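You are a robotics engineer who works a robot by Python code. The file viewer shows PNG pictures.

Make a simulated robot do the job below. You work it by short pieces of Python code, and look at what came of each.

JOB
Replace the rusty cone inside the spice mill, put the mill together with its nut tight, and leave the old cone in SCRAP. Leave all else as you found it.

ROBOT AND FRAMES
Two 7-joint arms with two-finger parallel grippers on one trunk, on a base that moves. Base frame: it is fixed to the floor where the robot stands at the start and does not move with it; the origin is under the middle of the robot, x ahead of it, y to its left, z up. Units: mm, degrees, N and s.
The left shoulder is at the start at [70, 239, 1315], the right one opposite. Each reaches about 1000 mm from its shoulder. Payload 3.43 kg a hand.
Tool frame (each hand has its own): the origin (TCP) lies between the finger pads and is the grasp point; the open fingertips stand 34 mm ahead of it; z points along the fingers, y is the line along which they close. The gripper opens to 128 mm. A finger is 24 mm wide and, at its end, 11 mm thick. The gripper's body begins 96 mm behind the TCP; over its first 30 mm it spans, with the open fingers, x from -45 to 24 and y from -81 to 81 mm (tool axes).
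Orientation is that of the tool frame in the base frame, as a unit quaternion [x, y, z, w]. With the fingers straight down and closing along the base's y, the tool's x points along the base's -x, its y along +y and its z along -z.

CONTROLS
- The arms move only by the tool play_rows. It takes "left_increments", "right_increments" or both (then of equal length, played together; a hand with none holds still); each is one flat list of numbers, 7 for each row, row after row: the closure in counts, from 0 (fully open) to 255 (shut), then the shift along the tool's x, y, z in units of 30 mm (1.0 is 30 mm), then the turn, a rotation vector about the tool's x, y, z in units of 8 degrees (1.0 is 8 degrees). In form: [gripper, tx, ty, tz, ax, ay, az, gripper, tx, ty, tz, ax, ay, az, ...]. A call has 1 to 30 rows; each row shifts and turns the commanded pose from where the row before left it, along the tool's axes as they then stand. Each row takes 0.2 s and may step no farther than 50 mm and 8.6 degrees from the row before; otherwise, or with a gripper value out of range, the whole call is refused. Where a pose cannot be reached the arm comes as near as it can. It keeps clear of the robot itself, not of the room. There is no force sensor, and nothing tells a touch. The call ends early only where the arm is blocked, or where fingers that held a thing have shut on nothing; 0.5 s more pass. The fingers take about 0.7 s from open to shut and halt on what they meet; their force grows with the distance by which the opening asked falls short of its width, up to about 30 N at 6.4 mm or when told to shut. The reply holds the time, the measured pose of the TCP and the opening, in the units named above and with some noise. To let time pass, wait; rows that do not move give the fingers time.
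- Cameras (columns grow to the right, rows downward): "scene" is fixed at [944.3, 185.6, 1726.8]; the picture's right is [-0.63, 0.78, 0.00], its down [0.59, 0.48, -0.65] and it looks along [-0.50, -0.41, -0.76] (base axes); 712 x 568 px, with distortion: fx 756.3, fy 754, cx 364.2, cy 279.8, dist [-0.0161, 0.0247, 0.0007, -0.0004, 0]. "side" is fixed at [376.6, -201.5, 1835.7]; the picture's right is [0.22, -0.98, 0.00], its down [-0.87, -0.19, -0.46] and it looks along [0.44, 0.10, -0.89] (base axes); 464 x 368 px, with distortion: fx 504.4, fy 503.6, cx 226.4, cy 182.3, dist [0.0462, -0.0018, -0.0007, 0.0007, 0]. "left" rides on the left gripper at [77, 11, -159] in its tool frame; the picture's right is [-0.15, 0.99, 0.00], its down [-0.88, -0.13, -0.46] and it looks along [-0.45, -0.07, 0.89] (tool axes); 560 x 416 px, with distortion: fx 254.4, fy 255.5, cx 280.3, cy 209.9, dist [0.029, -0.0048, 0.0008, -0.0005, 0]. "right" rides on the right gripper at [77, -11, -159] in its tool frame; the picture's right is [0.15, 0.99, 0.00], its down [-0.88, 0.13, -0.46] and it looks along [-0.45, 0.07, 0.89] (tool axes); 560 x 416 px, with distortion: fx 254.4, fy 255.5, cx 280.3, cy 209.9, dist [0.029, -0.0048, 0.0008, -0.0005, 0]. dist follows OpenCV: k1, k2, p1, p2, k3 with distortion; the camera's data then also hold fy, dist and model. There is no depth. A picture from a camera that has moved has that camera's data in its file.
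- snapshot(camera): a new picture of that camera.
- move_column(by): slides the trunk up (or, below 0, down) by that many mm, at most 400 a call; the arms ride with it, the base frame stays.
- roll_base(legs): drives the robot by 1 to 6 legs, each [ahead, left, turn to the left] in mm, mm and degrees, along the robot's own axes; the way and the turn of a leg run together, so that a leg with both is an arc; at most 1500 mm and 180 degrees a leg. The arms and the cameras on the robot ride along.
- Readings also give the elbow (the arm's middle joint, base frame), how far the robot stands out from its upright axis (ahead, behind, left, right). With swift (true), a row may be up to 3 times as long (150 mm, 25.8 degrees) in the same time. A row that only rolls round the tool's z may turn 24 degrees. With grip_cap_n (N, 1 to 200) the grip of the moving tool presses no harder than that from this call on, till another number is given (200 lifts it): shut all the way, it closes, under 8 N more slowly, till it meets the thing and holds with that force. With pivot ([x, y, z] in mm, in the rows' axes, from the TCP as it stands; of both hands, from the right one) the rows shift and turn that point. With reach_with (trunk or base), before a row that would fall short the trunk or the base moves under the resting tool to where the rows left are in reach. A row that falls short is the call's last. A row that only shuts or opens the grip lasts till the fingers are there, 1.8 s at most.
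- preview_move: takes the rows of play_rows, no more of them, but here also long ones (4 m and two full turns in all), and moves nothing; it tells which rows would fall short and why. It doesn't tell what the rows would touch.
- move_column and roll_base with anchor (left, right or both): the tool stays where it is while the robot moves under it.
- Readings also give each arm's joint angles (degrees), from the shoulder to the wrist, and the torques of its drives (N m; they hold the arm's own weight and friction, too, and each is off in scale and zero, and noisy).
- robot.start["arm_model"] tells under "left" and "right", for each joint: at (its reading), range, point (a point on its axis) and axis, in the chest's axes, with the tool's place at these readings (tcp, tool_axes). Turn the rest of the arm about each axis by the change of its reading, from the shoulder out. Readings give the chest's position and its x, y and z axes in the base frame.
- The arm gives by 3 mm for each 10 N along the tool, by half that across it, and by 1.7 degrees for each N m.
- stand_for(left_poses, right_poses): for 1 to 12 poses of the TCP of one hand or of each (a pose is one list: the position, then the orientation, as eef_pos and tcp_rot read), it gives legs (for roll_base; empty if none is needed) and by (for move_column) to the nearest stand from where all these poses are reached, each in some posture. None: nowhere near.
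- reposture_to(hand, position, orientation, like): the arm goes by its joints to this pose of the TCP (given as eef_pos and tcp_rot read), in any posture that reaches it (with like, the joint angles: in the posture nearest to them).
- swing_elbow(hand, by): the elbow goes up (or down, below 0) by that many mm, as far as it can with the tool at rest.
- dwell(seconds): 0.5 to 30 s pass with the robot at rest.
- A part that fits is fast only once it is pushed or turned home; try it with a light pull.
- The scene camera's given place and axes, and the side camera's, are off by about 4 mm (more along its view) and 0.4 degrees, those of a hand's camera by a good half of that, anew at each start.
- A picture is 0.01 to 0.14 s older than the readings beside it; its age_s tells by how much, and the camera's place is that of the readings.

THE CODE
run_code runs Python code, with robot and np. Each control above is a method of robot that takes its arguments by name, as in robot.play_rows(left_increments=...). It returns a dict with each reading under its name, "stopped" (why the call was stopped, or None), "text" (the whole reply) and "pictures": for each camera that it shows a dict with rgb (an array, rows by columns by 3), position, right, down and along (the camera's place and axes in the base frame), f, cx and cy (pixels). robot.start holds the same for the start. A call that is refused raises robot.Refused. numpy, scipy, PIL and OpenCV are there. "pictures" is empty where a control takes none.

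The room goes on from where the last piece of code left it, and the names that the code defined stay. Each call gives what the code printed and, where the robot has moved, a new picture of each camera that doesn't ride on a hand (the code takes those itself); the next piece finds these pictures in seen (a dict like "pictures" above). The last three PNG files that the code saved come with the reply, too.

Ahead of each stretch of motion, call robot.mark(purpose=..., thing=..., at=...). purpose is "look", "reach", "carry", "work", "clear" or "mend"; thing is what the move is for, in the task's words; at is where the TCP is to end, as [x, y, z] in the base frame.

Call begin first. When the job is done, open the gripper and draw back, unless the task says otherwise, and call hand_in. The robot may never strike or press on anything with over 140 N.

Request:
begin()

```text
The code runs in /workdir/runs/start0.
clock: 0.0
left_eef_pos: [513.3, 101.0, 1193.9]
left_tcp_rot: [0.001, 1.0, 0.001, -0.001]
left_finger_gap: 128.1
left_joint angles: [102.0, 31.2, -86.3, 115.0, -76.6, 94.5, -95.3]
left_joint torques: [25.42, -0.95, 10.02, -0.85, -0.04, -0.04, -0.03]
left_elbow: [442.8, 434.9, 1397.4]
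right_eef_pos: [433.0, -291.4, 1252.7]
right_tcp_rot: [0.0, 1.0, -0.001, -0.001]
right_finger_gap: 127.9
right_joint angles: [91.0, 55.6, -57.7, 128.0, -67.8, 115.1, -102.4]
right_joint torques: [20.06, -0.59, 5.67, -2.98, 0.12, 0.04, 0.15]
right_elbow: [333.8, -575.8, 1336.6]
trunk travel left (down, up): [-795.0, 145.0]
robot x, y, heading: [0.1, 0.4, 0.0]
stands out: [557.0, 299.0, 500.0, 658.0]
chest position: [6.6, -1.0, 1314.8]
chest axes: [[1.0, 0.0, -0.0039], [0.0, 1.0, 0.0008], [0.0039, -0.0008, 1.0]]
at 0 s; pictures: scene, side
```

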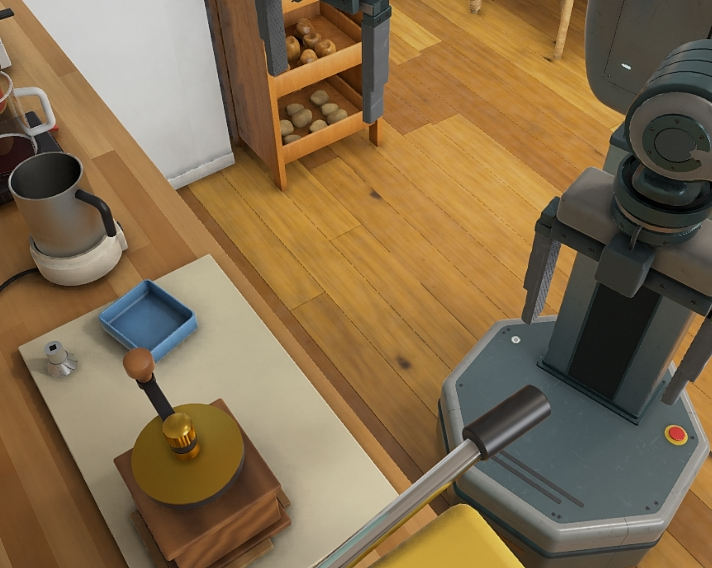

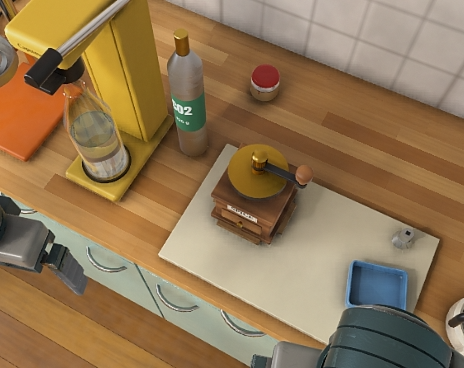

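```python
from PIL import Image
import cv2, json
print(robot.start.keys())
print(robot.start['arm_model'])
P0={}
for c in ['scene','side','left','right']:
    r=robot.snapshot(camera=c)
    P0[c]=r['pictures'][c]
    print(c,{k:(v if k!='rgb' else v.shape) for k,v in P0[c].items()})
def crop(p,box,s,name):
    im=Image.fromarray(p['rgb']).crop(box)
    im=im.resize((int(im.width*s),int(im.height*s)),Image.BICUBIC); im.save(name)
crop(P0['scene'],(0,250,356,568),3.5,'a.png')
crop(P0['side'],(150,120,464,340),4,'b.png')
Image.fromarray(np.hstack([P0['left']['rgb'],P0['right']['rgb']])).save('c.png')
```

```text
dict_keys(['stopped', 'text', 'clock', 'left_eef_pos', 'left_tcp_rot', 'left_finger_gap', 'left_joint angles', 'left_joint torques', 'left_elbow', 'right_eef_pos', 'right_tcp_rot', 'right_finger_gap', 'right_joint angles', 'right_joint torques', 'right_elbow', 'trunk travel left (down, up)', 'robot x, y, heading', 'stands out', 'chest position', 'chest axes', 'pictures', 'arm_model'])
{'left': {'at': [102.02, 31.21, -86.29, 115.04, -76.6, 94.54, -95.26], 'range': [[-66.0, 170.0], [-23.0, 147.0], [-147.0, 147.0], [2.0, 144.0], [-164.0, 164.0], [-115.0, 115.0], [-172.0, 172.0]], 'point': [[64.9, 164.3, 0.5], [64.9, 240.4, 0.4], [172.3, 307.0, 23.7], [439.0, 434.6, 83.6], [480.4, 331.3, 100.1], [501.4, 104.1, 118.5], [501.8, 104.0, 63.5]], 'axis': [[0.0, -1.0, 0.0008], [-0.2121, 0.0007, 0.9772], [-0.8358, -0.5183, -0.181], [0.2444, -0.0561, -0.968], [-0.0917, 0.9925, -0.0806], [0.9957, 0.0925, 0.0067], [-0.0068, 0.0009, 1.0]], 'slides': [False, False, False, False, False, False, False], 'tcp': [503.0, 103.9, -117.5], 'tool_axes': [[-1.0, -0.0008, -0.0068], [-0.0008, 1.0, -0.0009], [0.0068, -0.0009, -1.0]]}, 'right': {'at': [91.04, 55.57, -57.69, 128.02, -67.76, 115.09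, -102.38], 'range': [[-66.0, 170.0], [-23.0, 147.0], [-147.0, 147.0], [2.0, 144.0], [-164.0, 164.0], [-115.0, 115.0], [-172.0, 172.0]], 'point': [[64.9, -162.3, 0.7], [64.9, -238.5, 0.8], [137.5, -344.5, 2.5], [329.4, -576.2, 24.3], [378.3, -492.5, 81.5], [422.2, -290.0, 178.7], [422.5, -290.0, 123.7]], 'axis': [[0.0, -1.0, 0.0008], [0.0221, -0.0008, -0.9998], [0.5652, -0.8248, 0.0131], [-0.4595, -0.3016, 0.8354], [0.1915, 0.8848, 0.4247], [-0.9767, 0.2146, -0.0067], [0.0067, -0.0007, -1.0]], 'slides': [False, False, False, False, False, False, False], 'tcp': [423.8, -290.1, -57.3], 'tool_axes': [[-1.0, 0.0003, -0.0067], [0.0003, 1.0, -0.0007], [0.0067, -0.0007, -1.0]]}}
scene {'position': array([ 944.3,  185.6, 1726.8]), 'right': array([-0.6311,  0.7757,  0.    ]), 'down': array([ 0.5895,  0.4796, -0.65  ]), 'along': array([-0.5042, -0.4102, -0.7599]), 'f': 756.3, 'cx': 364.2, 'cy': 279.8, 'fy': 754.0, 'dist': array([-0.0161,  0.0247,  0.0007, -0.0004,  0.    ]), 'model': 'radial', 'age_s': 0.045, 'rgb': (568, 712, 3)}
side {'position': array([ 376.6, -201.5, 1835.7]), 'right': array([ 0.2165, -0.9763,  0.    ]), 'down': array([-0.869 , -0.1927, -0.4557]), 'along': array([ 0.4448,  0.0986, -0.8902]), 'f': 504.4, 'cx': 226.4, 'cy': 182.3, 'fy': 503.6, 'dist': array([ 0.0462, -0.0018, -0.0007,  0.0007,  0.    ]), 'model': 'radial', 'age_s': 0.037, 'rgb': (368, 464, 3)}
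left {'position': array([ 435.6,  112.6, 1352.1]), 'right': array([0.1461, 0.9892, 0.001 ]), 'down': array([ 0.881 , -0.1306,  0.4548]), 'along': array([ 0.4501, -0.0657, -0.8906]), 'f': 254.4, 'cx': 280.3, 'cy': 209.9, 'fy': 255.5, 'dist': array([ 0.029 , -0.0048,  0.0008, -0.0005,  0.    ]), 'model': 'radial', 'age_s': 0.049, 'rgb': (416, 560, 3)}
right {'position': array([ 358.4, -304.4, 1411.4]), 'right': array([-1.463e-01,  9.893e-01,  1.000e-04]), 'down': array([0.8807, 0.1302, 0.4556]), 'along': array([ 0.4507,  0.0668, -0.8902]), 'f': 254.4, 'cx': 280.3, 'cy': 209.9, 'fy': 255.5, 'dist': array([ 0.029 , -0.0048,  0.0008, -0.0005,  0.    ]), 'model': 'radial', 'age_s': 0.035, 'rgb': (416, 560, 3)}
at 0 s; pictures: a.png, b.png, c.png
```

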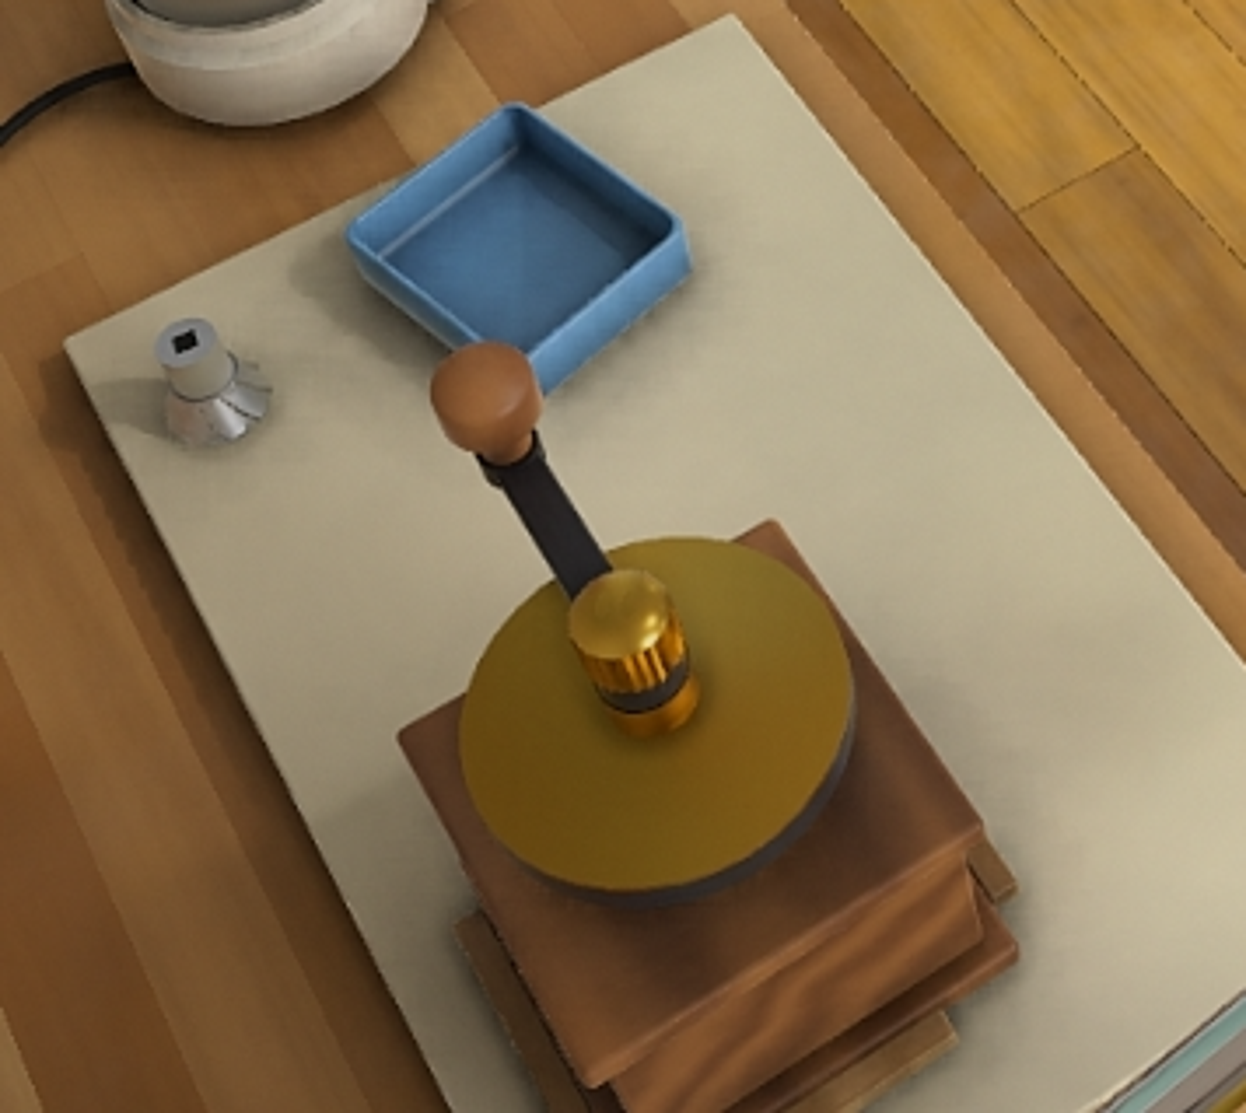

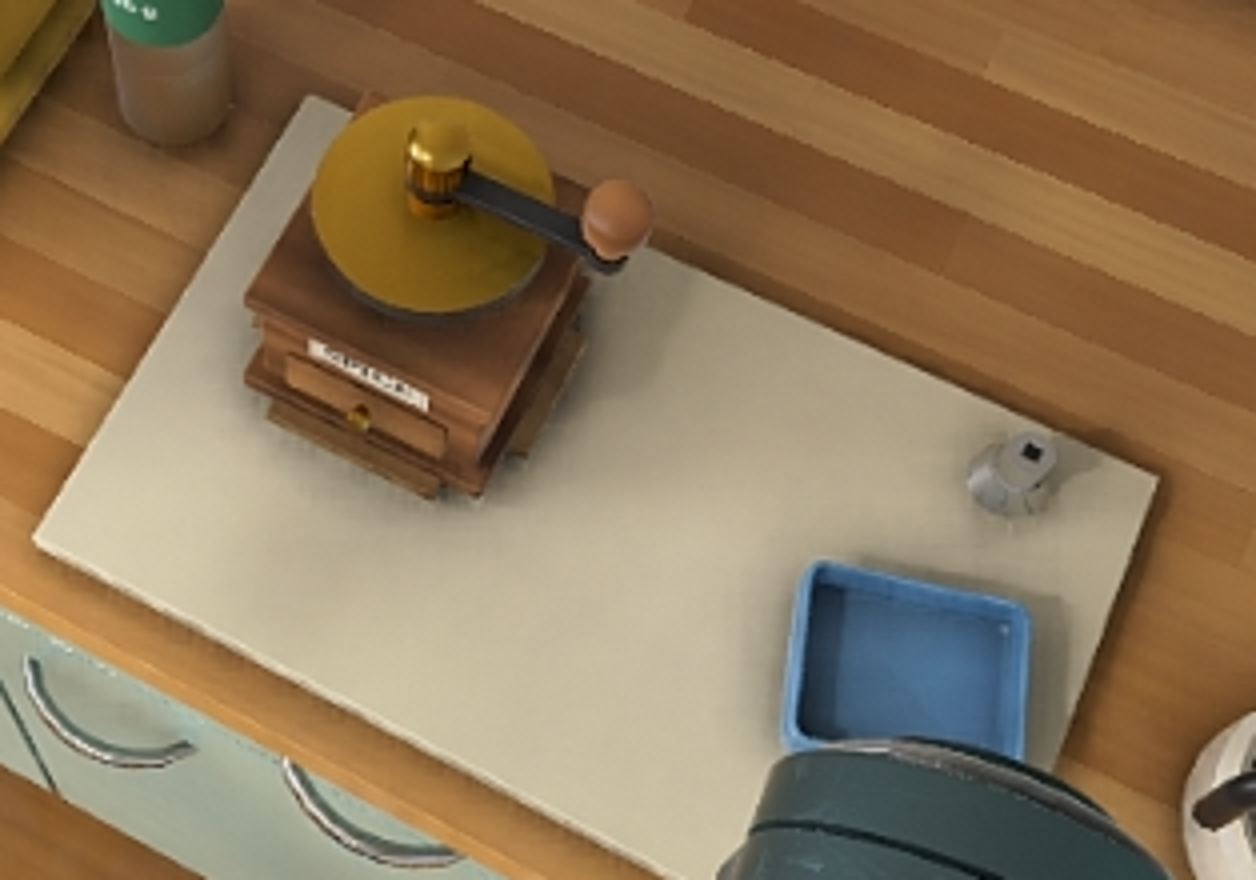

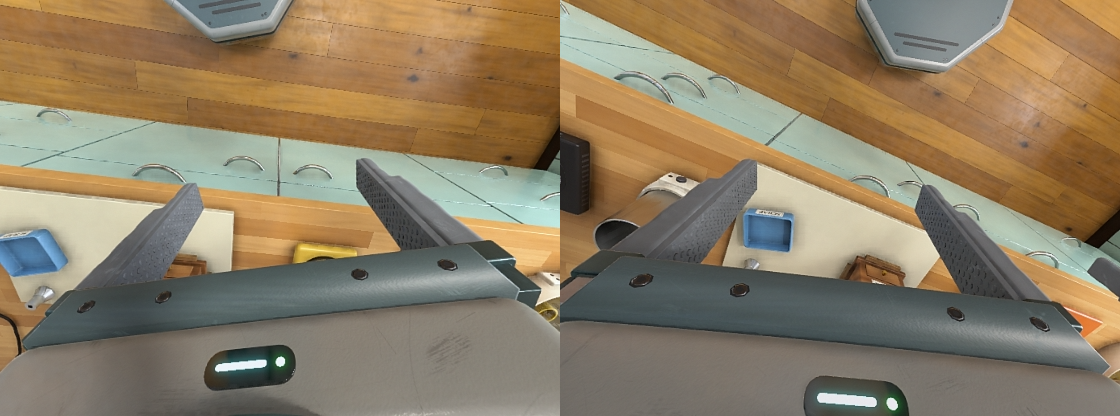

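```python
from scipy.spatial.transform import Rotation as Rot
def Kof(p): return np.array([[p['f'],0,p['cx']],[0,p['fy'],p['cy']],[0,0,1.]])
def Rof(p): return np.array([p['right'],p['down'],p['along']])
def ray(p,uv):
    n=cv2.undistortPoints(np.array([[uv]],float),Kof(p),np.array(p['dist'])).ravel()
    d=Rof(p).T@np.array([n[0],n[1],1]); return np.array(p['position'],float),d/np.linalg.norm(d)
def proj(p,X):
    X=np.atleast_2d(np.array(X,float)); c=(X-p['position'])@Rof(p).T
    uv,_=cv2.projectPoints(c,np.zeros(3),np.zeros(3),Kof(p),np.array(p['dist'])); return uv.reshape(-1,2)
def tri(*obs):
    A=np.zeros((3,3));b=np.zeros(3);rs=[]
    for p,uv in obs:
        o,d=ray(p,uv);M=np.eye(3)-np.outer(d,d);A+=M;b+=M@o;rs.append((o,M))
    X=np.linalg.solve(A,b);return X.round(1),[round(float(np.linalg.norm(M@(X-o))),1) for o,M in rs]
def onz(p,uv,z):
    o,d=ray(p,uv);return (o+d*(z-o[2])/d[2]).round(1)
sc=P0['scene'];sd=P0['side']
A=lambda x,y:((x+.5)/3.5-.5,(y+.5)/3.5+250-.5)
B=lambda x,y:((x+.5)/4+150-.5,(y+.5)/4+120-.5)
for n,a,b in [('cone top',(185,341),(1032,452)),('mat corner far right',(65,343),(1160,478)),('nut top',(621,608),(440,140)),('knob',(486,385),(618,213)),('lid centre',(655,712),(434,205)),('tray far-right',(347,235),(1030,605)),('tray far-left',(530,368),(815,562)),('box top near right',(772,520),(492,424)),('box top near left',(985,828),(245,297)),('box top far right',(398,738),(600,187)),('box base near left',(1018,947),(245,377))]:
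    print(n,tri((sc,A(*a)),(sd,B(*b))))
crop(sc,(100,330,300,530),6,'a.png')
crop(sd,(200,130,330,260),9,'b.png')
crop(P0['right'],(150,180,380,300),5,'c.png')
```

```text
cone top (array([ 771.7, -444.2,  981.9]), [3.3, 3.3])
mat corner far right (array([ 790.4, -513.8,  939.9]), [4.2, 4.2])
nut top (array([ 787. , -162.3, 1130.6]), [3.5, 3.5])
knob (array([ 765.6, -237.3, 1137.9]), [2.9, 2.9])
lid centre (array([ 787.8, -163.1, 1074.7]), [3.2, 3.2])
tray far-right (array([ 703.7, -449.7,  969.7]), [4.6, 4.6])
tray far-left (array([ 701.5, -354.7,  969.6]), [6.5, 6.5])
box top near right (array([ 711.3, -205.5, 1033.2]), [3.0, 3.0])
box top near left (array([ 745.2,  -87.2, 1035. ]), [4.9, 4.9])
box top far right (array([ 831.2, -232.2, 1040.2]), [3.6, 3.6])
box base near left (array([742.8, -85.4, 951.4]), [4.9, 4.9])
at 0 s; pictures: a.png, b.png, c.png
```

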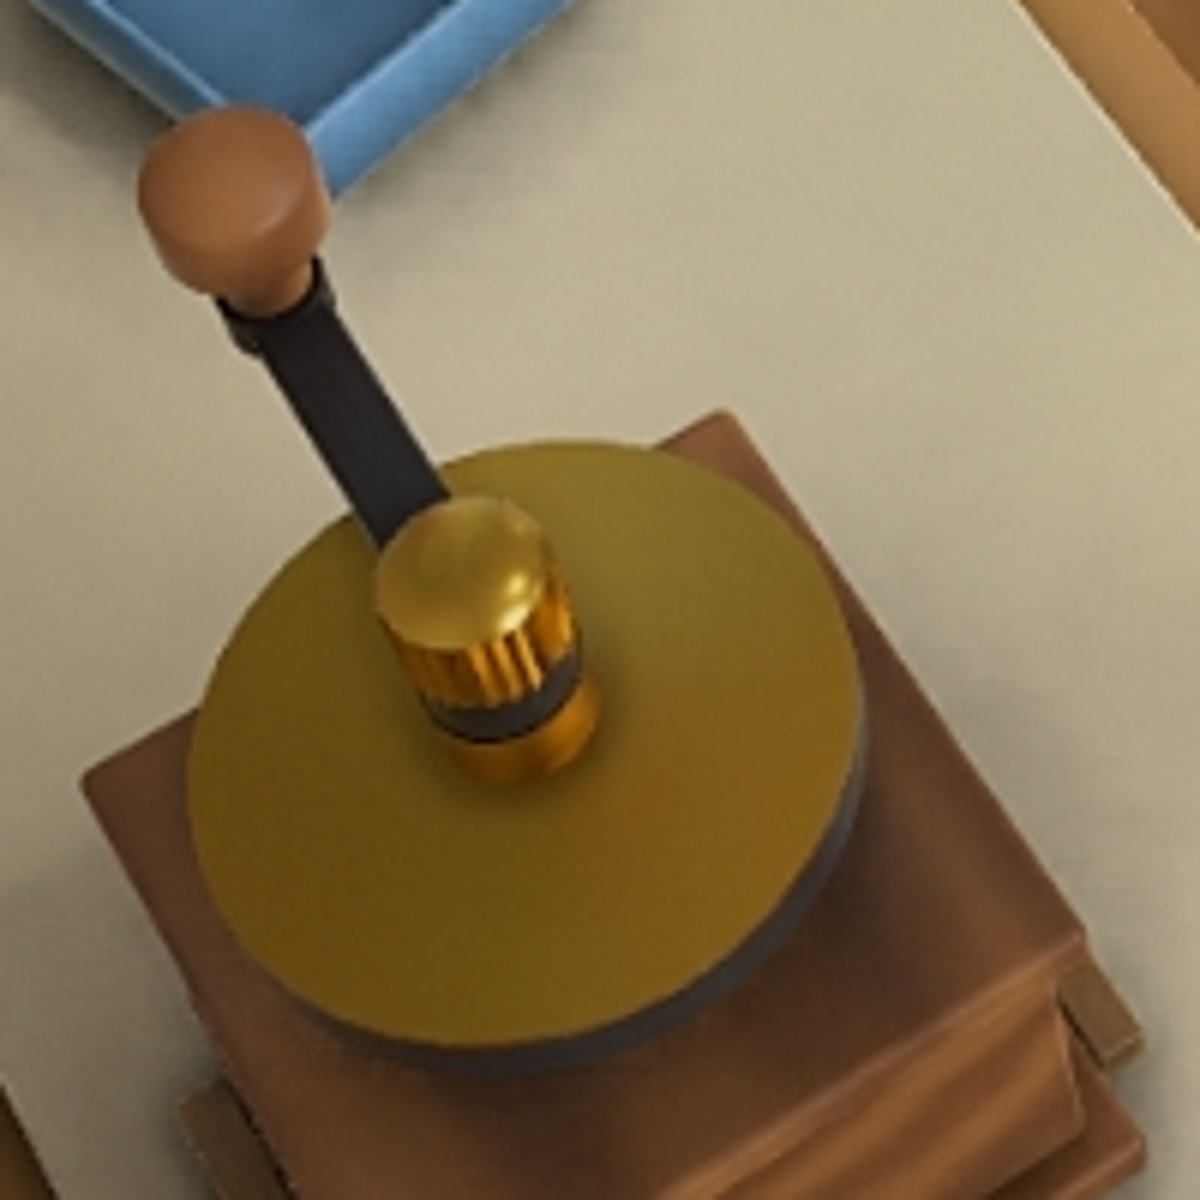

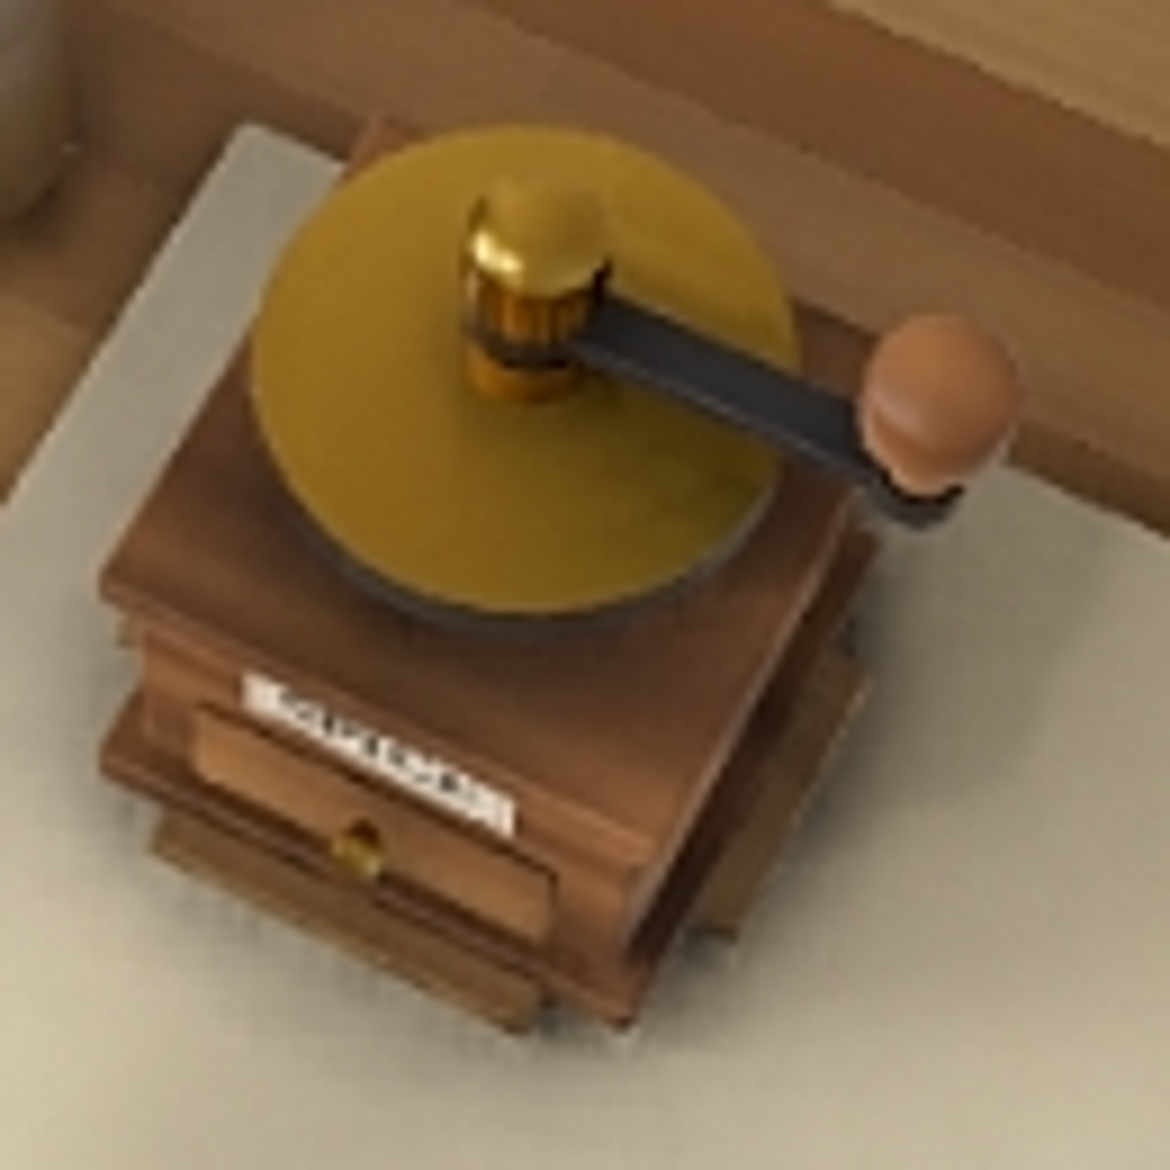

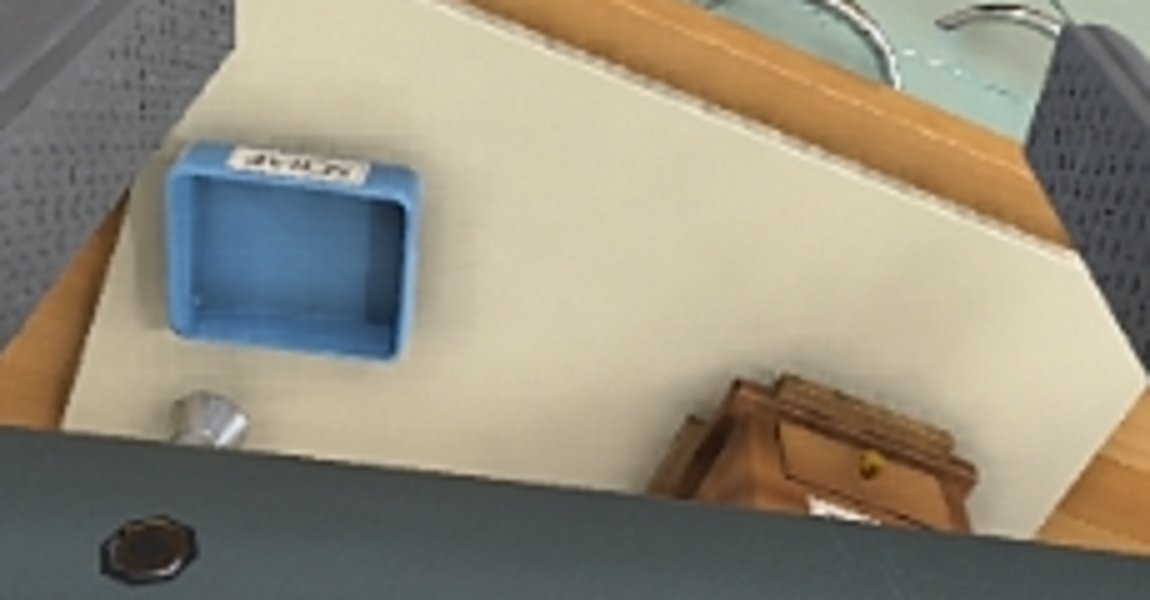

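```python
print('lever end',tri((sc,(535,403)),(sd,(33,80))))
print('lever grip start',tri((sc,(478,441)),(sd,(56,55))))
for n,uv in [('near left',B(33,540)),('far left',B(307,95)),('far right',B(1160,478))]: print(n,onz(sd,uv,940))
print('near right',onz(sc,A(731,15),940))
print('edge',onz(sc,(178,192),935),onz(sc,(400,472),935),onz(sd,(20,205),935),onz(sd,(270,335),935))
print('base front', [onz(sc,uv,230) for uv in [(443,378),(445,470),(522,557),(495,322)]])
print('co2',onz(sd,(194,140),935),onz(sd,(181,35),1230))
print('frother',onz(sc,(78,258),935),onz(sc,(46,175),1080))
q=[0,1,0,0]
print(robot.stand_for(right_poses=[[787,-162,1150]+q,[787,-162,1250]+q,[772,-444,1000]+q,[660,-400,1020]+q,[650,-200,980]+q]))
crop(sd,(220,195,270,230),20,'a.png')
crop(P0['left'],(0,180,280,330),4.5,'b.png')
crop(sc,(30,330,90,390),16,'c.png')
```

```text
lever end (array([ 704.7,  113.9, 1346.1]), [3.6, 3.6])
lever grip start (array([ 746.7,  101.4, 1346.5]), [4.3, 4.3])
near left [649.2 -10.8 940. ]
far left [912.9 -82.6 940. ]
far right [ 793.6 -517.3  940. ]
near right [ 523.5 -440.   940. ]
edge [ 461.2 -575.2  935. ] [616.  -29.2 935. ] [690.9 280.  935. ] [ 552.7 -239.7  935. ]
base front [array([  70.2, -287.4,  230. ]), array([ 259.2, -148.4,  230. ]), array([316.5,  78.6, 230. ]), array([-146.7, -282.7,  230. ])]
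co2 [909.3 -13.9 935. ] [ 919.    -7.8 1230. ]
frother [ 642.8 -581.7  935. ] [ 634.7 -591.4 1080. ]
{'stopped': None, 'text': 'legs: [[150.0, 0.0, 0.0]]\nby: 0.0', 'legs': [[150.0, 0.0, 0.0]], 'by': 0.0, 'pictures': {}}
at 0 s; pictures: scene, side, a.png, b.png, c.png
```

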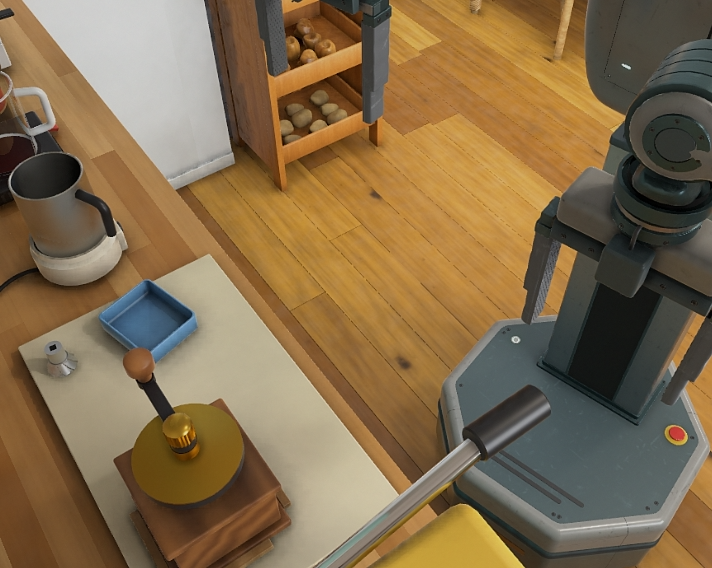

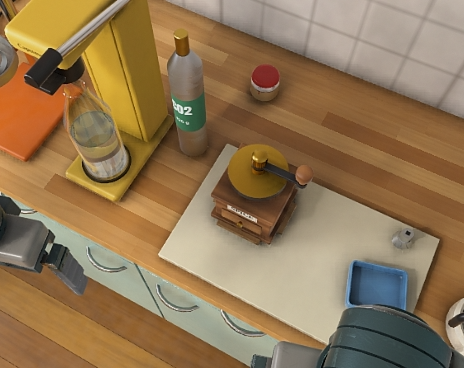

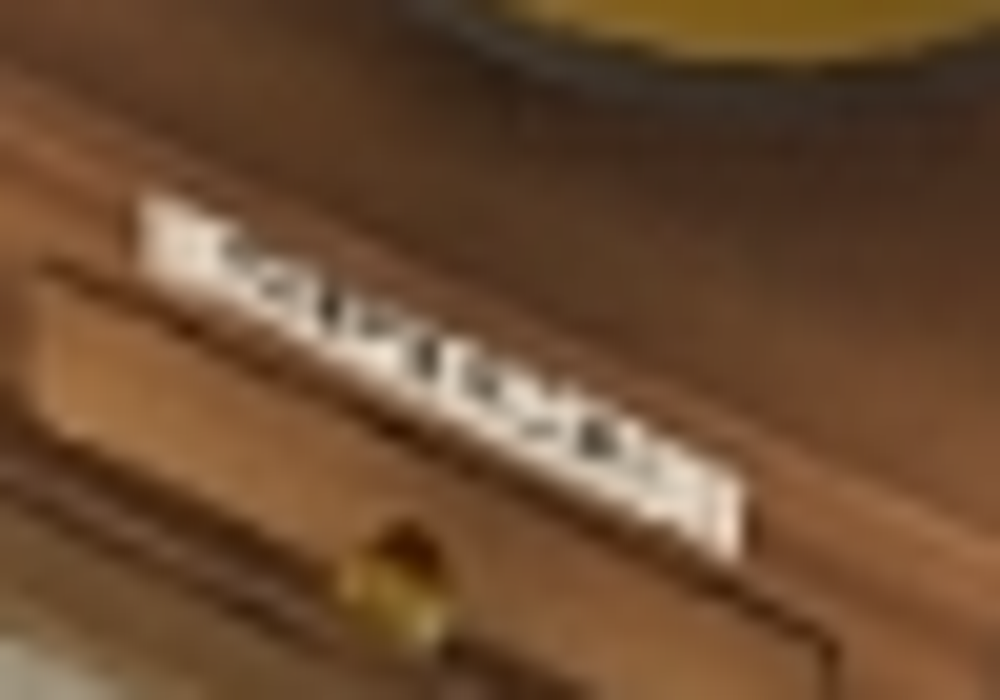

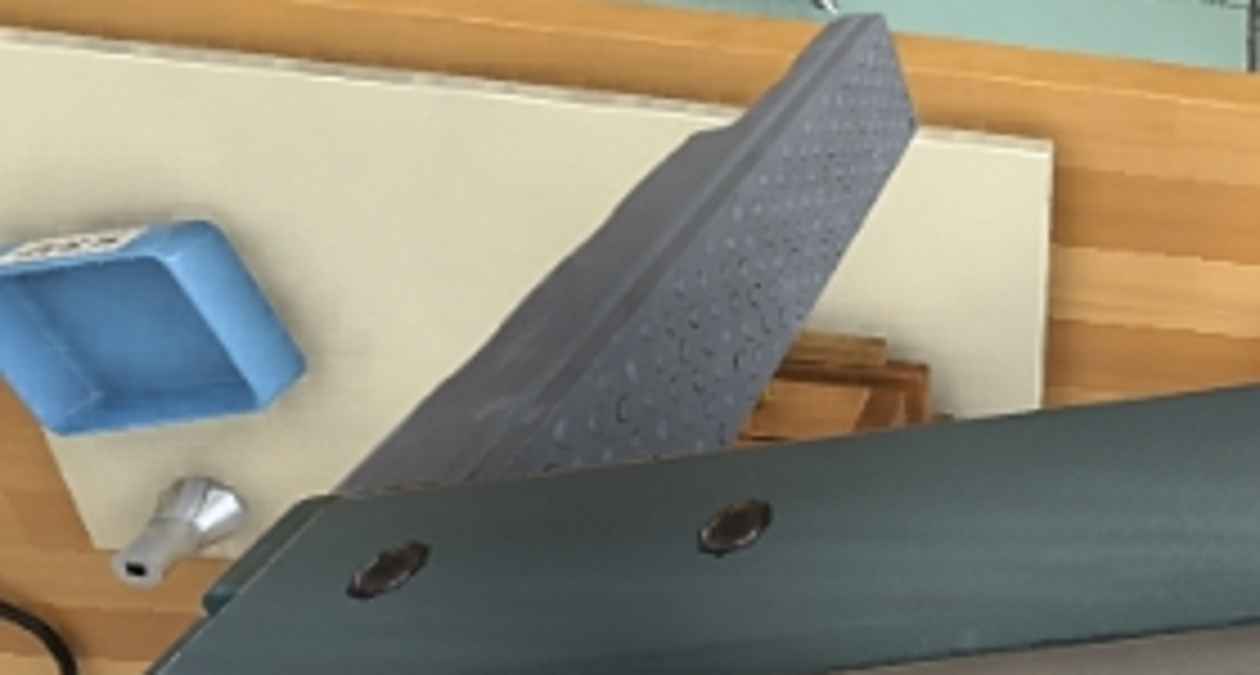

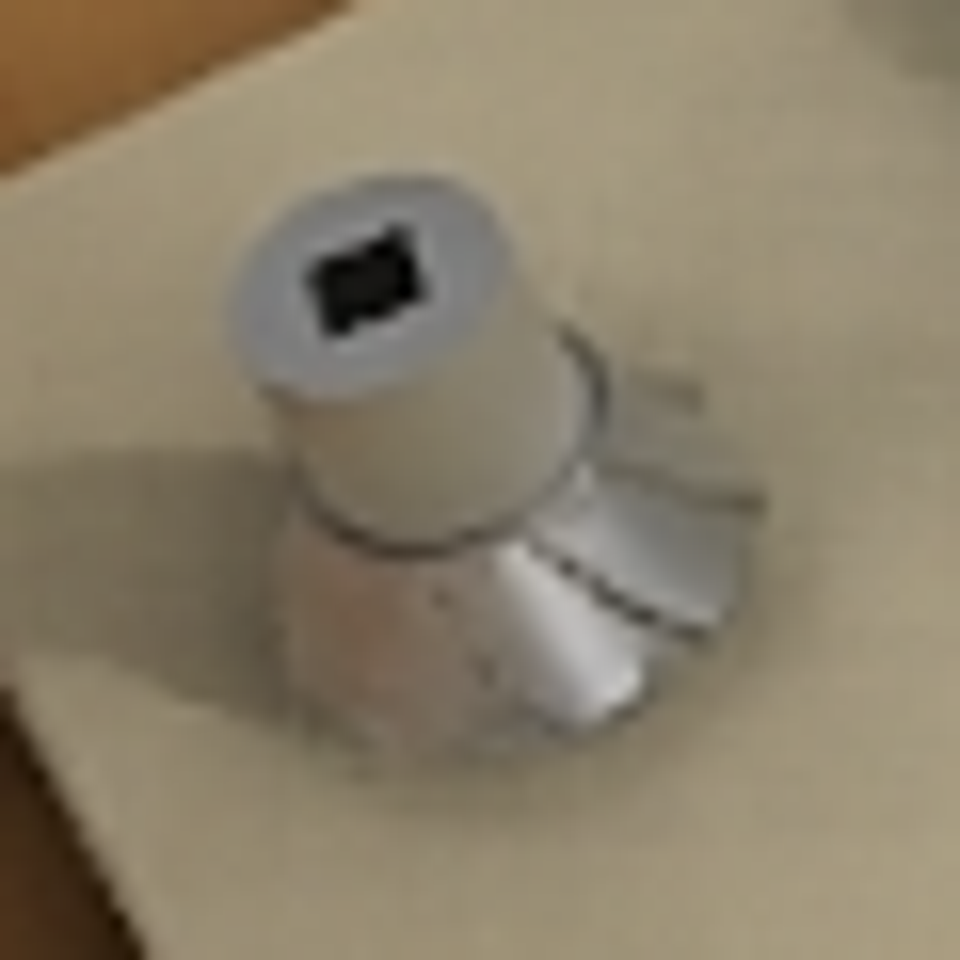

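```python
rs=[robot.snapshot(camera='right') for i in range(6)]
print(rs[0]['text'])
for r in rs: print(r.get('clock'),r.get('right_eef_pos'),r.get('right_tcp_rot'),r.get('right_finger_gap'),r['pictures']['right']['position'],r['pictures']['right']['along'])
print(np.std([r['pictures']['right']['rgb'].astype(float) for r in rs],axis=0).mean())
AM=robot.start['arm_model']['right']
def fk(q):
    Rm=np.eye(3);t=np.zeros(3);el=None
    for i in range(7):
        a=np.array(AM['axis'][i]);a=a/np.linalg.norm(a);p=np.array(AM['point'][i])
        if i==3: el=Rm@p+t
        Ri=Rot.from_rotvec(a*np.radians(q[i]-AM['at'][i])).as_matrix()
        t=t+Rm@(p-Ri@p);Rm=Rm@Ri
    return Rm@np.array(AM['tcp'])+t,Rm@np.array(AM['tool_axes']).T,el
def Rdown(yaw): return Rot.from_euler('z',yaw,degrees=True)*Rot.from_quat([0,1,0,0])
from scipy.optimize import least_squares
def ik(p,yaw,base,q0,cz=1315):
    Rb=Rot.from_euler('z',base[2],degrees=True)
    pc=Rb.inv().apply(np.array(p)-[base[0],base[1],cz])-[6,0,0];Rc=Rb.inv()*Rdown(yaw)
    lo,hi=np.array(AM['range']).T
    def f(q):
        a,b,_=fk(q);return np.r_[a-pc,300*(Rot.from_matrix(b)*Rc.inv()).as_rotvec(),0.01*(q-q0)]
    s=least_squares(f,np.clip(q0,lo+.1,hi-.1),bounds=(lo,hi));return s.x.round(0),round(np.linalg.norm(s.fun[:6]),1),fk(s.x)[2].round(0)
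for p in [[787,-162,1250],[787,-162,1150],[787,-162,1070],[772,-444,1000],[660,-400,1020],[640,-150,980],[610,-270,980]]:
    print(p,ik(p,0,(98,29,10),np.array(AM['at'])))
```

```text
taken
None None None None [ 358.4 -304.4 1411.4] [ 0.4507  0.0668 -0.8902]
None None None None [ 358.4 -304.4 1411.4] [ 0.4507  0.0668 -0.8902]
None None None None [ 358.4 -304.4 1411.4] [ 0.4507  0.0668 -0.8902]
None None None None [ 358.4 -304.4 1411.4] [ 0.4507  0.0668 -0.8902]
None None None None [ 358.4 -304.4 1411.4] [ 0.4507  0.0668 -0.8902]
None None None None [ 358.4 -304.4 1411.4] [ 0.4507  0.0668 -0.8902]
3.703472585434082
[787, -162, 1250] (array([  93.,   42.,  -68.,   87.,  -89.,  114., -124.]), np.float64(0.0), array([ 401., -504.,   33.]))
[787, -162, 1150] (array([  84.,   45.,  -71.,   92.,  -93.,  106., -124.]), np.float64(0.0), array([ 390., -518.,  -19.]))
[787, -162, 1070] (array([  78.,   46.,  -73.,   93.,  -98.,   99., -125.]), np.float64(0.0), array([ 382., -523.,  -56.]))
[772, -444, 1000] (array([  69.,   69.,  -73.,   83.,  -97.,   87., -157.]), np.float64(0.0), array([ 241., -626.,  -55.]))
[660, -400, 1020] (array([  68.,   80.,  -74.,  110.,  -95.,   85., -141.]), np.float64(0.0), array([ 164., -655.,  -30.]))
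[640, -150, 980] (array([  65.,   53.,  -74.,  120., -105.,   93., -105.]), np.float64(0.0), array([ 325., -562., -111.]))
[610, -270, 980] (array([  63.,   71.,  -75.,  125., -103.,   86., -117.]), np.float64(0.0), array([ 220., -633.,  -69.]))
at 0 s; pictures: none, as the robot has not moved
```

```python
def snap(c,n=6):
    ps=[robot.snapshot(camera=c)['pictures'][c] for i in range(n)]
    p=dict(ps[-1]);p['f32']=np.mean([q['rgb'].astype(np.float32) for q in ps],axis=0);p['rgb']=p['f32'].round().astype(np.uint8);return p
S0={c:snap(c,8) for c in ['scene','side','left','right']}
def show(r):
    Rm=Rot.from_quat(r['right_tcp_rot']).as_matrix()
    print('t',r['clock'],'pos',r['right_eef_pos'],'yaw',round(np.degrees(np.arctan2(-Rm[0,1],Rm[1,1])),2),'z',Rm[:,2].round(4),'gap',r['right_finger_gap'],'stopped',r['stopped'])
    print('   q',r['right_joint angles'],'tau',r['right_joint torques'],'chest',r['chest position'])
robot.mark(purpose='reach',thing='nut of the spice mill',at=[575,-182,1253])
r=robot.roll_base(legs=[[100,20,10]])
print(r['text'])
S1={c:snap(c) for c in ['right','left']}
Image.fromarray(np.hstack([S1['left']['rgb'],S1['right']['rgb']])).save('c.png')
```

```text
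clock: 2.2
left_eef_pos: [583.1, 218.6, 1193.0]
left_tcp_rot: [-0.087, 0.996, 0.001, -0.001]
left_finger_gap: 128.1
left_joint angles: [102.0, 31.2, -86.3, 115.0, -76.6, 94.6, -95.3]
left_joint torques: [25.3, -0.85, 9.6, -2.19, -0.07, 0.01, 0.02]
left_elbow: [460.8, 531.4, 1397.6]
right_eef_pos: [575.2, -184.0, 1252.7]
right_tcp_rot: [-0.086, 0.996, 0.001, -0.001]
right_finger_gap: 127.9
right_joint angles: [91.0, 55.6, -57.7, 127.9, -67.8, 115.1, -102.5]
right_joint torques: [19.54, -0.79, 5.63, -3.57, 0.0, 0.05, 0.09]
right_elbow: [527.1, -481.6, 1336.3]
trunk travel left (down, up): [-795.0, 145.0]
robot x, y, heading: [100.3, 25.8, 10.3]
stands out: [557.0, 299.0, 500.0, 659.0]
chest position: [101.1, 27.4, 1315.0]
chest axes: [[0.9849, 0.1731, -0.0035], [-0.1731, 0.9849, 0.0009], [0.0036, -0.0003, 1.0]]
at 2 s; pictures: scene, side, c.png
```

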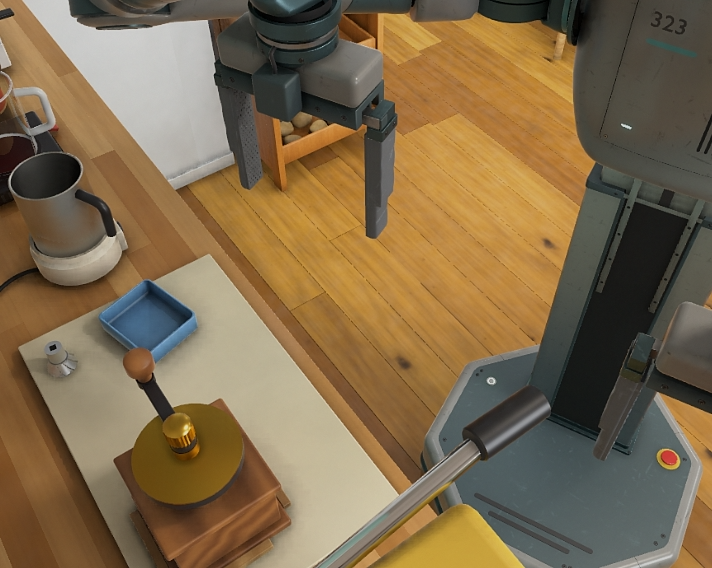

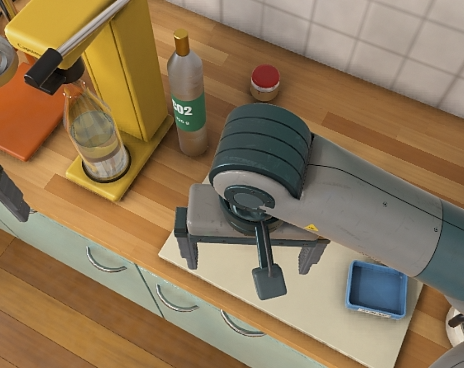

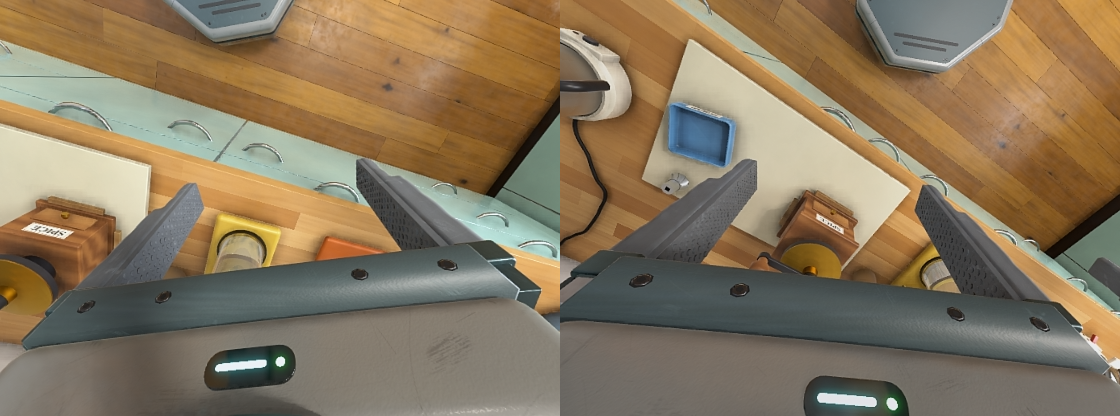

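```python
crop(S1['left'],(0,180,160,340),7,'a.png')
crop(S1['right'],(80,80,330,290),5,'b.png')
print(S1['right']['position'],S1['right']['right'],S1['right']['down'],S1['right']['along'])
def cnt(gap): return float(np.clip(255*(1-gap/128),0,255))
CUR={'p':np.array(r['right_eef_pos'],float),'R':Rot.from_quat(r['right_tcp_rot']),'yaw':9.9,'g':0.}
def mkrows(poses):
    p,Rr=CUR['p'],CUR['R'];rows=[]
    for (p2,y2,g) in poses:
        R2=Rdown(y2);p2=np.array(p2,float)
        rows+= [float(g)]+list(Rr.inv().apply(p2-p)/30)+list(np.degrees((Rr.inv()*R2).as_rotvec())/8)
        p,Rr=p2,R2
    return [float(x) for x in rows]
LOG=[]
def play(poses,**kw):
    r=robot.play_rows(right_increments=mkrows(poses),**kw)
    p,y,g=poses[-1];CUR.update(p=np.array(p,float),R=Rdown(y),yaw=y,g=g)
    LOG.append((dict(CUR),r));print('cmd',np.round(p,1),round(y,1));show(r);return r
def ease(n,a=0.25):
    t=(np.arange(n)+.5)/n;v=np.minimum(1,np.minimum(t,1-t)/a);return np.cumsum(v)/v.sum()
def line(p,yaw=None,g=None,n=6,a=0.25,frm=None):
    p0,y0,g0=frm if frm is not None else (CUR['p'],CUR['yaw'],CUR['g'])
    yaw=y0 if yaw is None else yaw;g=g0 if g is None else g
    return [(np.array(p0)+(np.array(p)-p0)*s,y0+(yaw-y0)*s,g) for s in ease(n,a)]
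pl=line([740,-167,1228],-140,cnt(80),n=19,a=0.06)
print(np.abs(np.array(mkrows(pl)).reshape(-1,7)).max(0))
print(robot.preview_move(right_increments=mkrows(pl))['text'])
print(robot.preview_move(right_increments=mkrows([([740,-167,1228],-140,0),([787,-162,1195],-285,0),([787,-162,1145],-285,0),([787,-162,1145],-130,0),([787,-162,1145],35,0)]))['text'])
```

```text
[ 501.5 -210.8 1411.5] [-0.314   0.9494  0.002 ] [0.8462 0.2789 0.454 ] [ 0.4305  0.1442 -0.891 ]
[9.56250000e+01 3.08907006e-01 3.08742026e-01 4.60549558e-02
 1.50872206e-02 1.35316722e-02 1.04812316e+00]
every row is in reach
every row is in reach
at 2 s; pictures: scene, side, a.png, b.png
```

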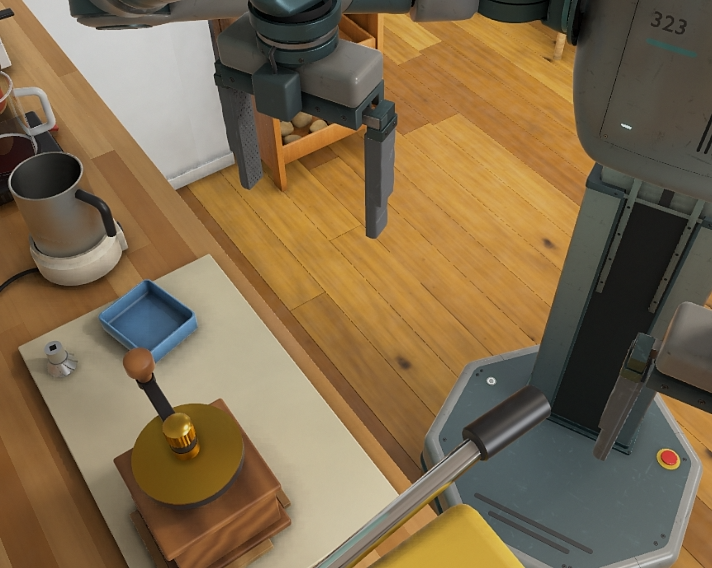

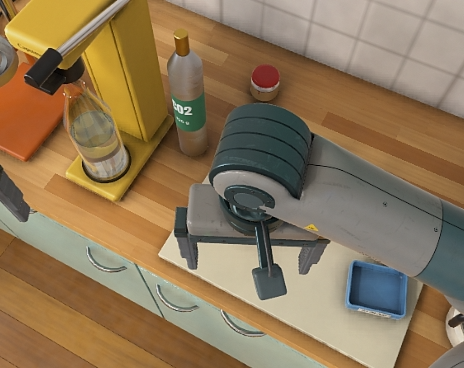

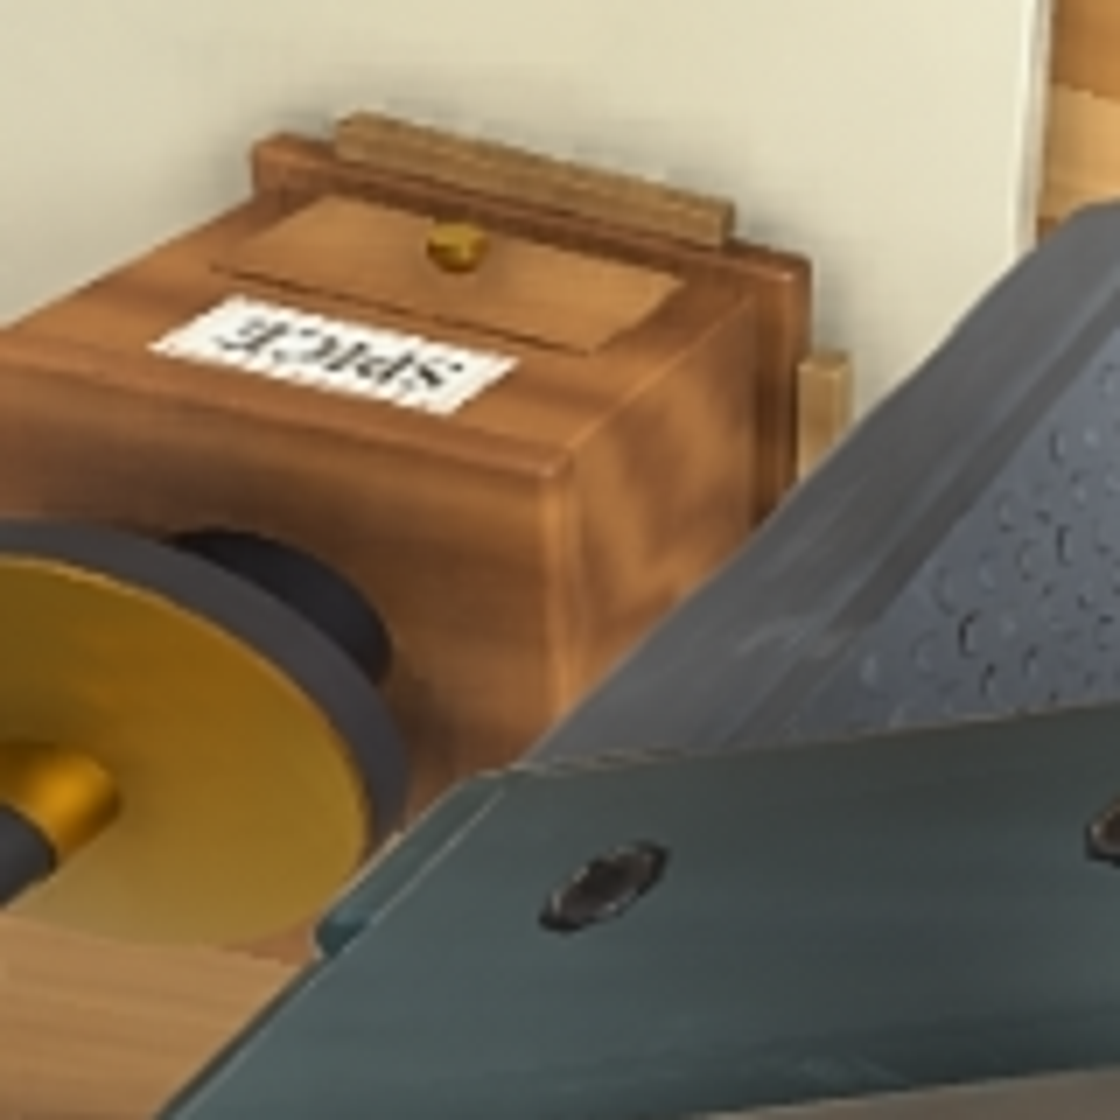

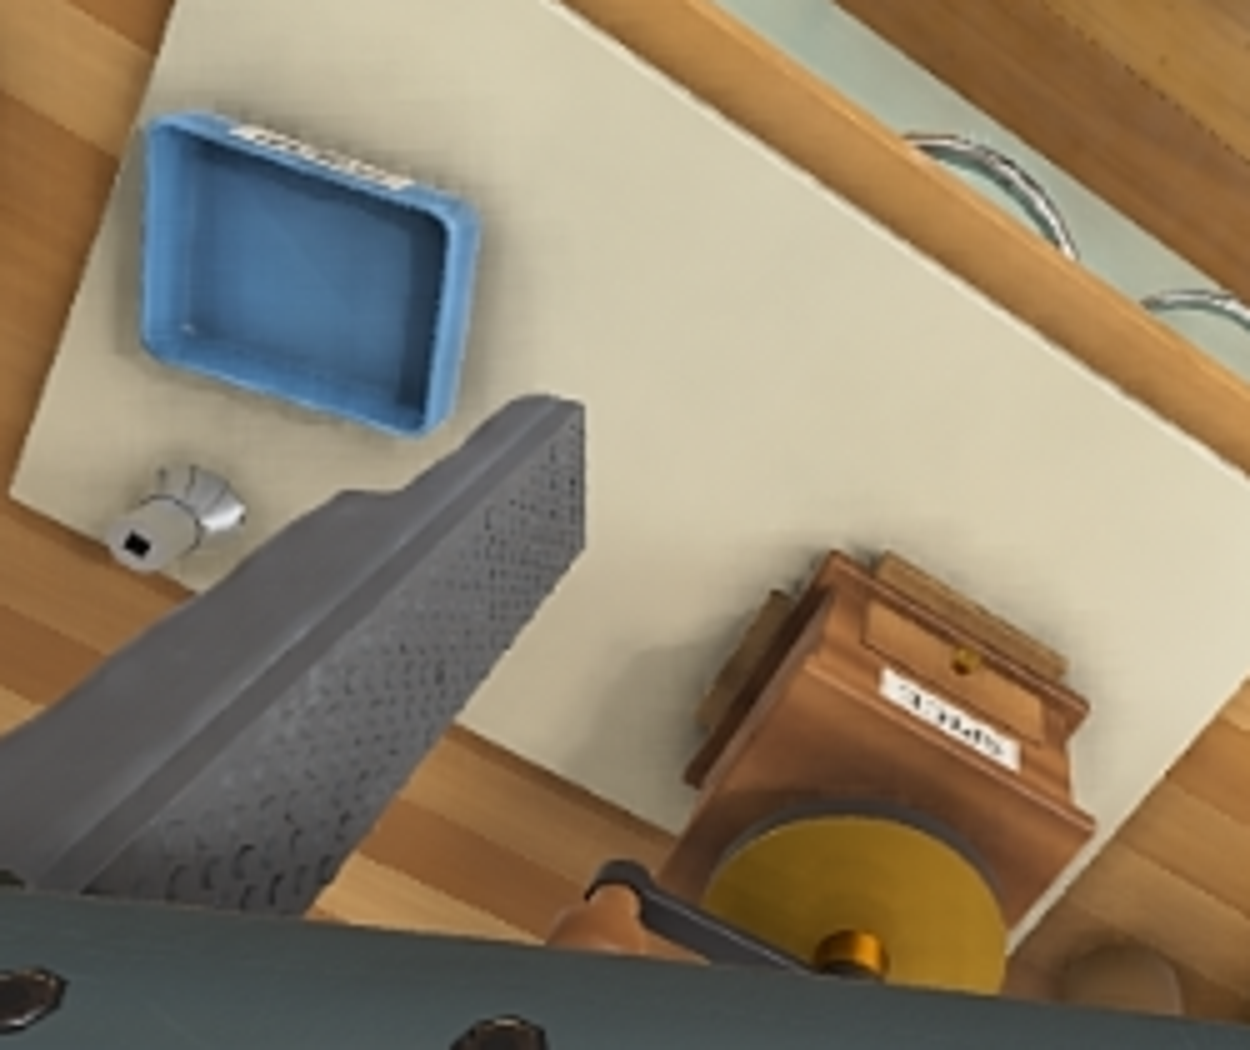

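```python
robot.mark(purpose='reach',thing='nut of the spice mill',at=[787,-162,1145])
r=play(line([745,-167,1228],-140,cnt(48),n=19,a=0.06))
S2={c:snap(c) for c in ['right','scene']};S2['r']=r
r=play(line([787,-162,1192],-285,cnt(48),n=19,a=0.08))
S3={c:snap(c) for c in ['right','scene']};S3['r']=r
crop(S2['right'],(0,0,560,416),2.2,'a.png')
crop(S3['right'],(0,0,560,416),2.2,'b.png')
```

```text
cmd [ 745. -167. 1228.] -140.0
t 7.3 pos [741.6, -166.3, 1228.3] yaw -139.76 z [ 0.0031  0.0033 -1.    ] gap 47.9 stopped None
   q [105.9, 48.9, -89.6, 99.1, -77.8, 100.2, 20.9] tau [25.77, -3.76, 8.31, -2.48, 0.16, 0.1, 0.21] chest [102.9, 29.6, 1314.9]
cmd [ 787. -162. 1192.] -285.0
t 11.6 pos [785.6, -160.7, 1194.3] yaw 75.3 z [-0.0016 -0.0012 -1.    ] gap 47.9 stopped None
   q [108.3, 45.2, -100.3, 91.2, -77.2, 92.5, 159.7] tau [26.93, -4.22, 7.66, -2.75, -0.04, -0.04, 0.18] chest [103.2, 29.8, 1315.0]
at 12 s; pictures: scene, side, a.png, b.png
```

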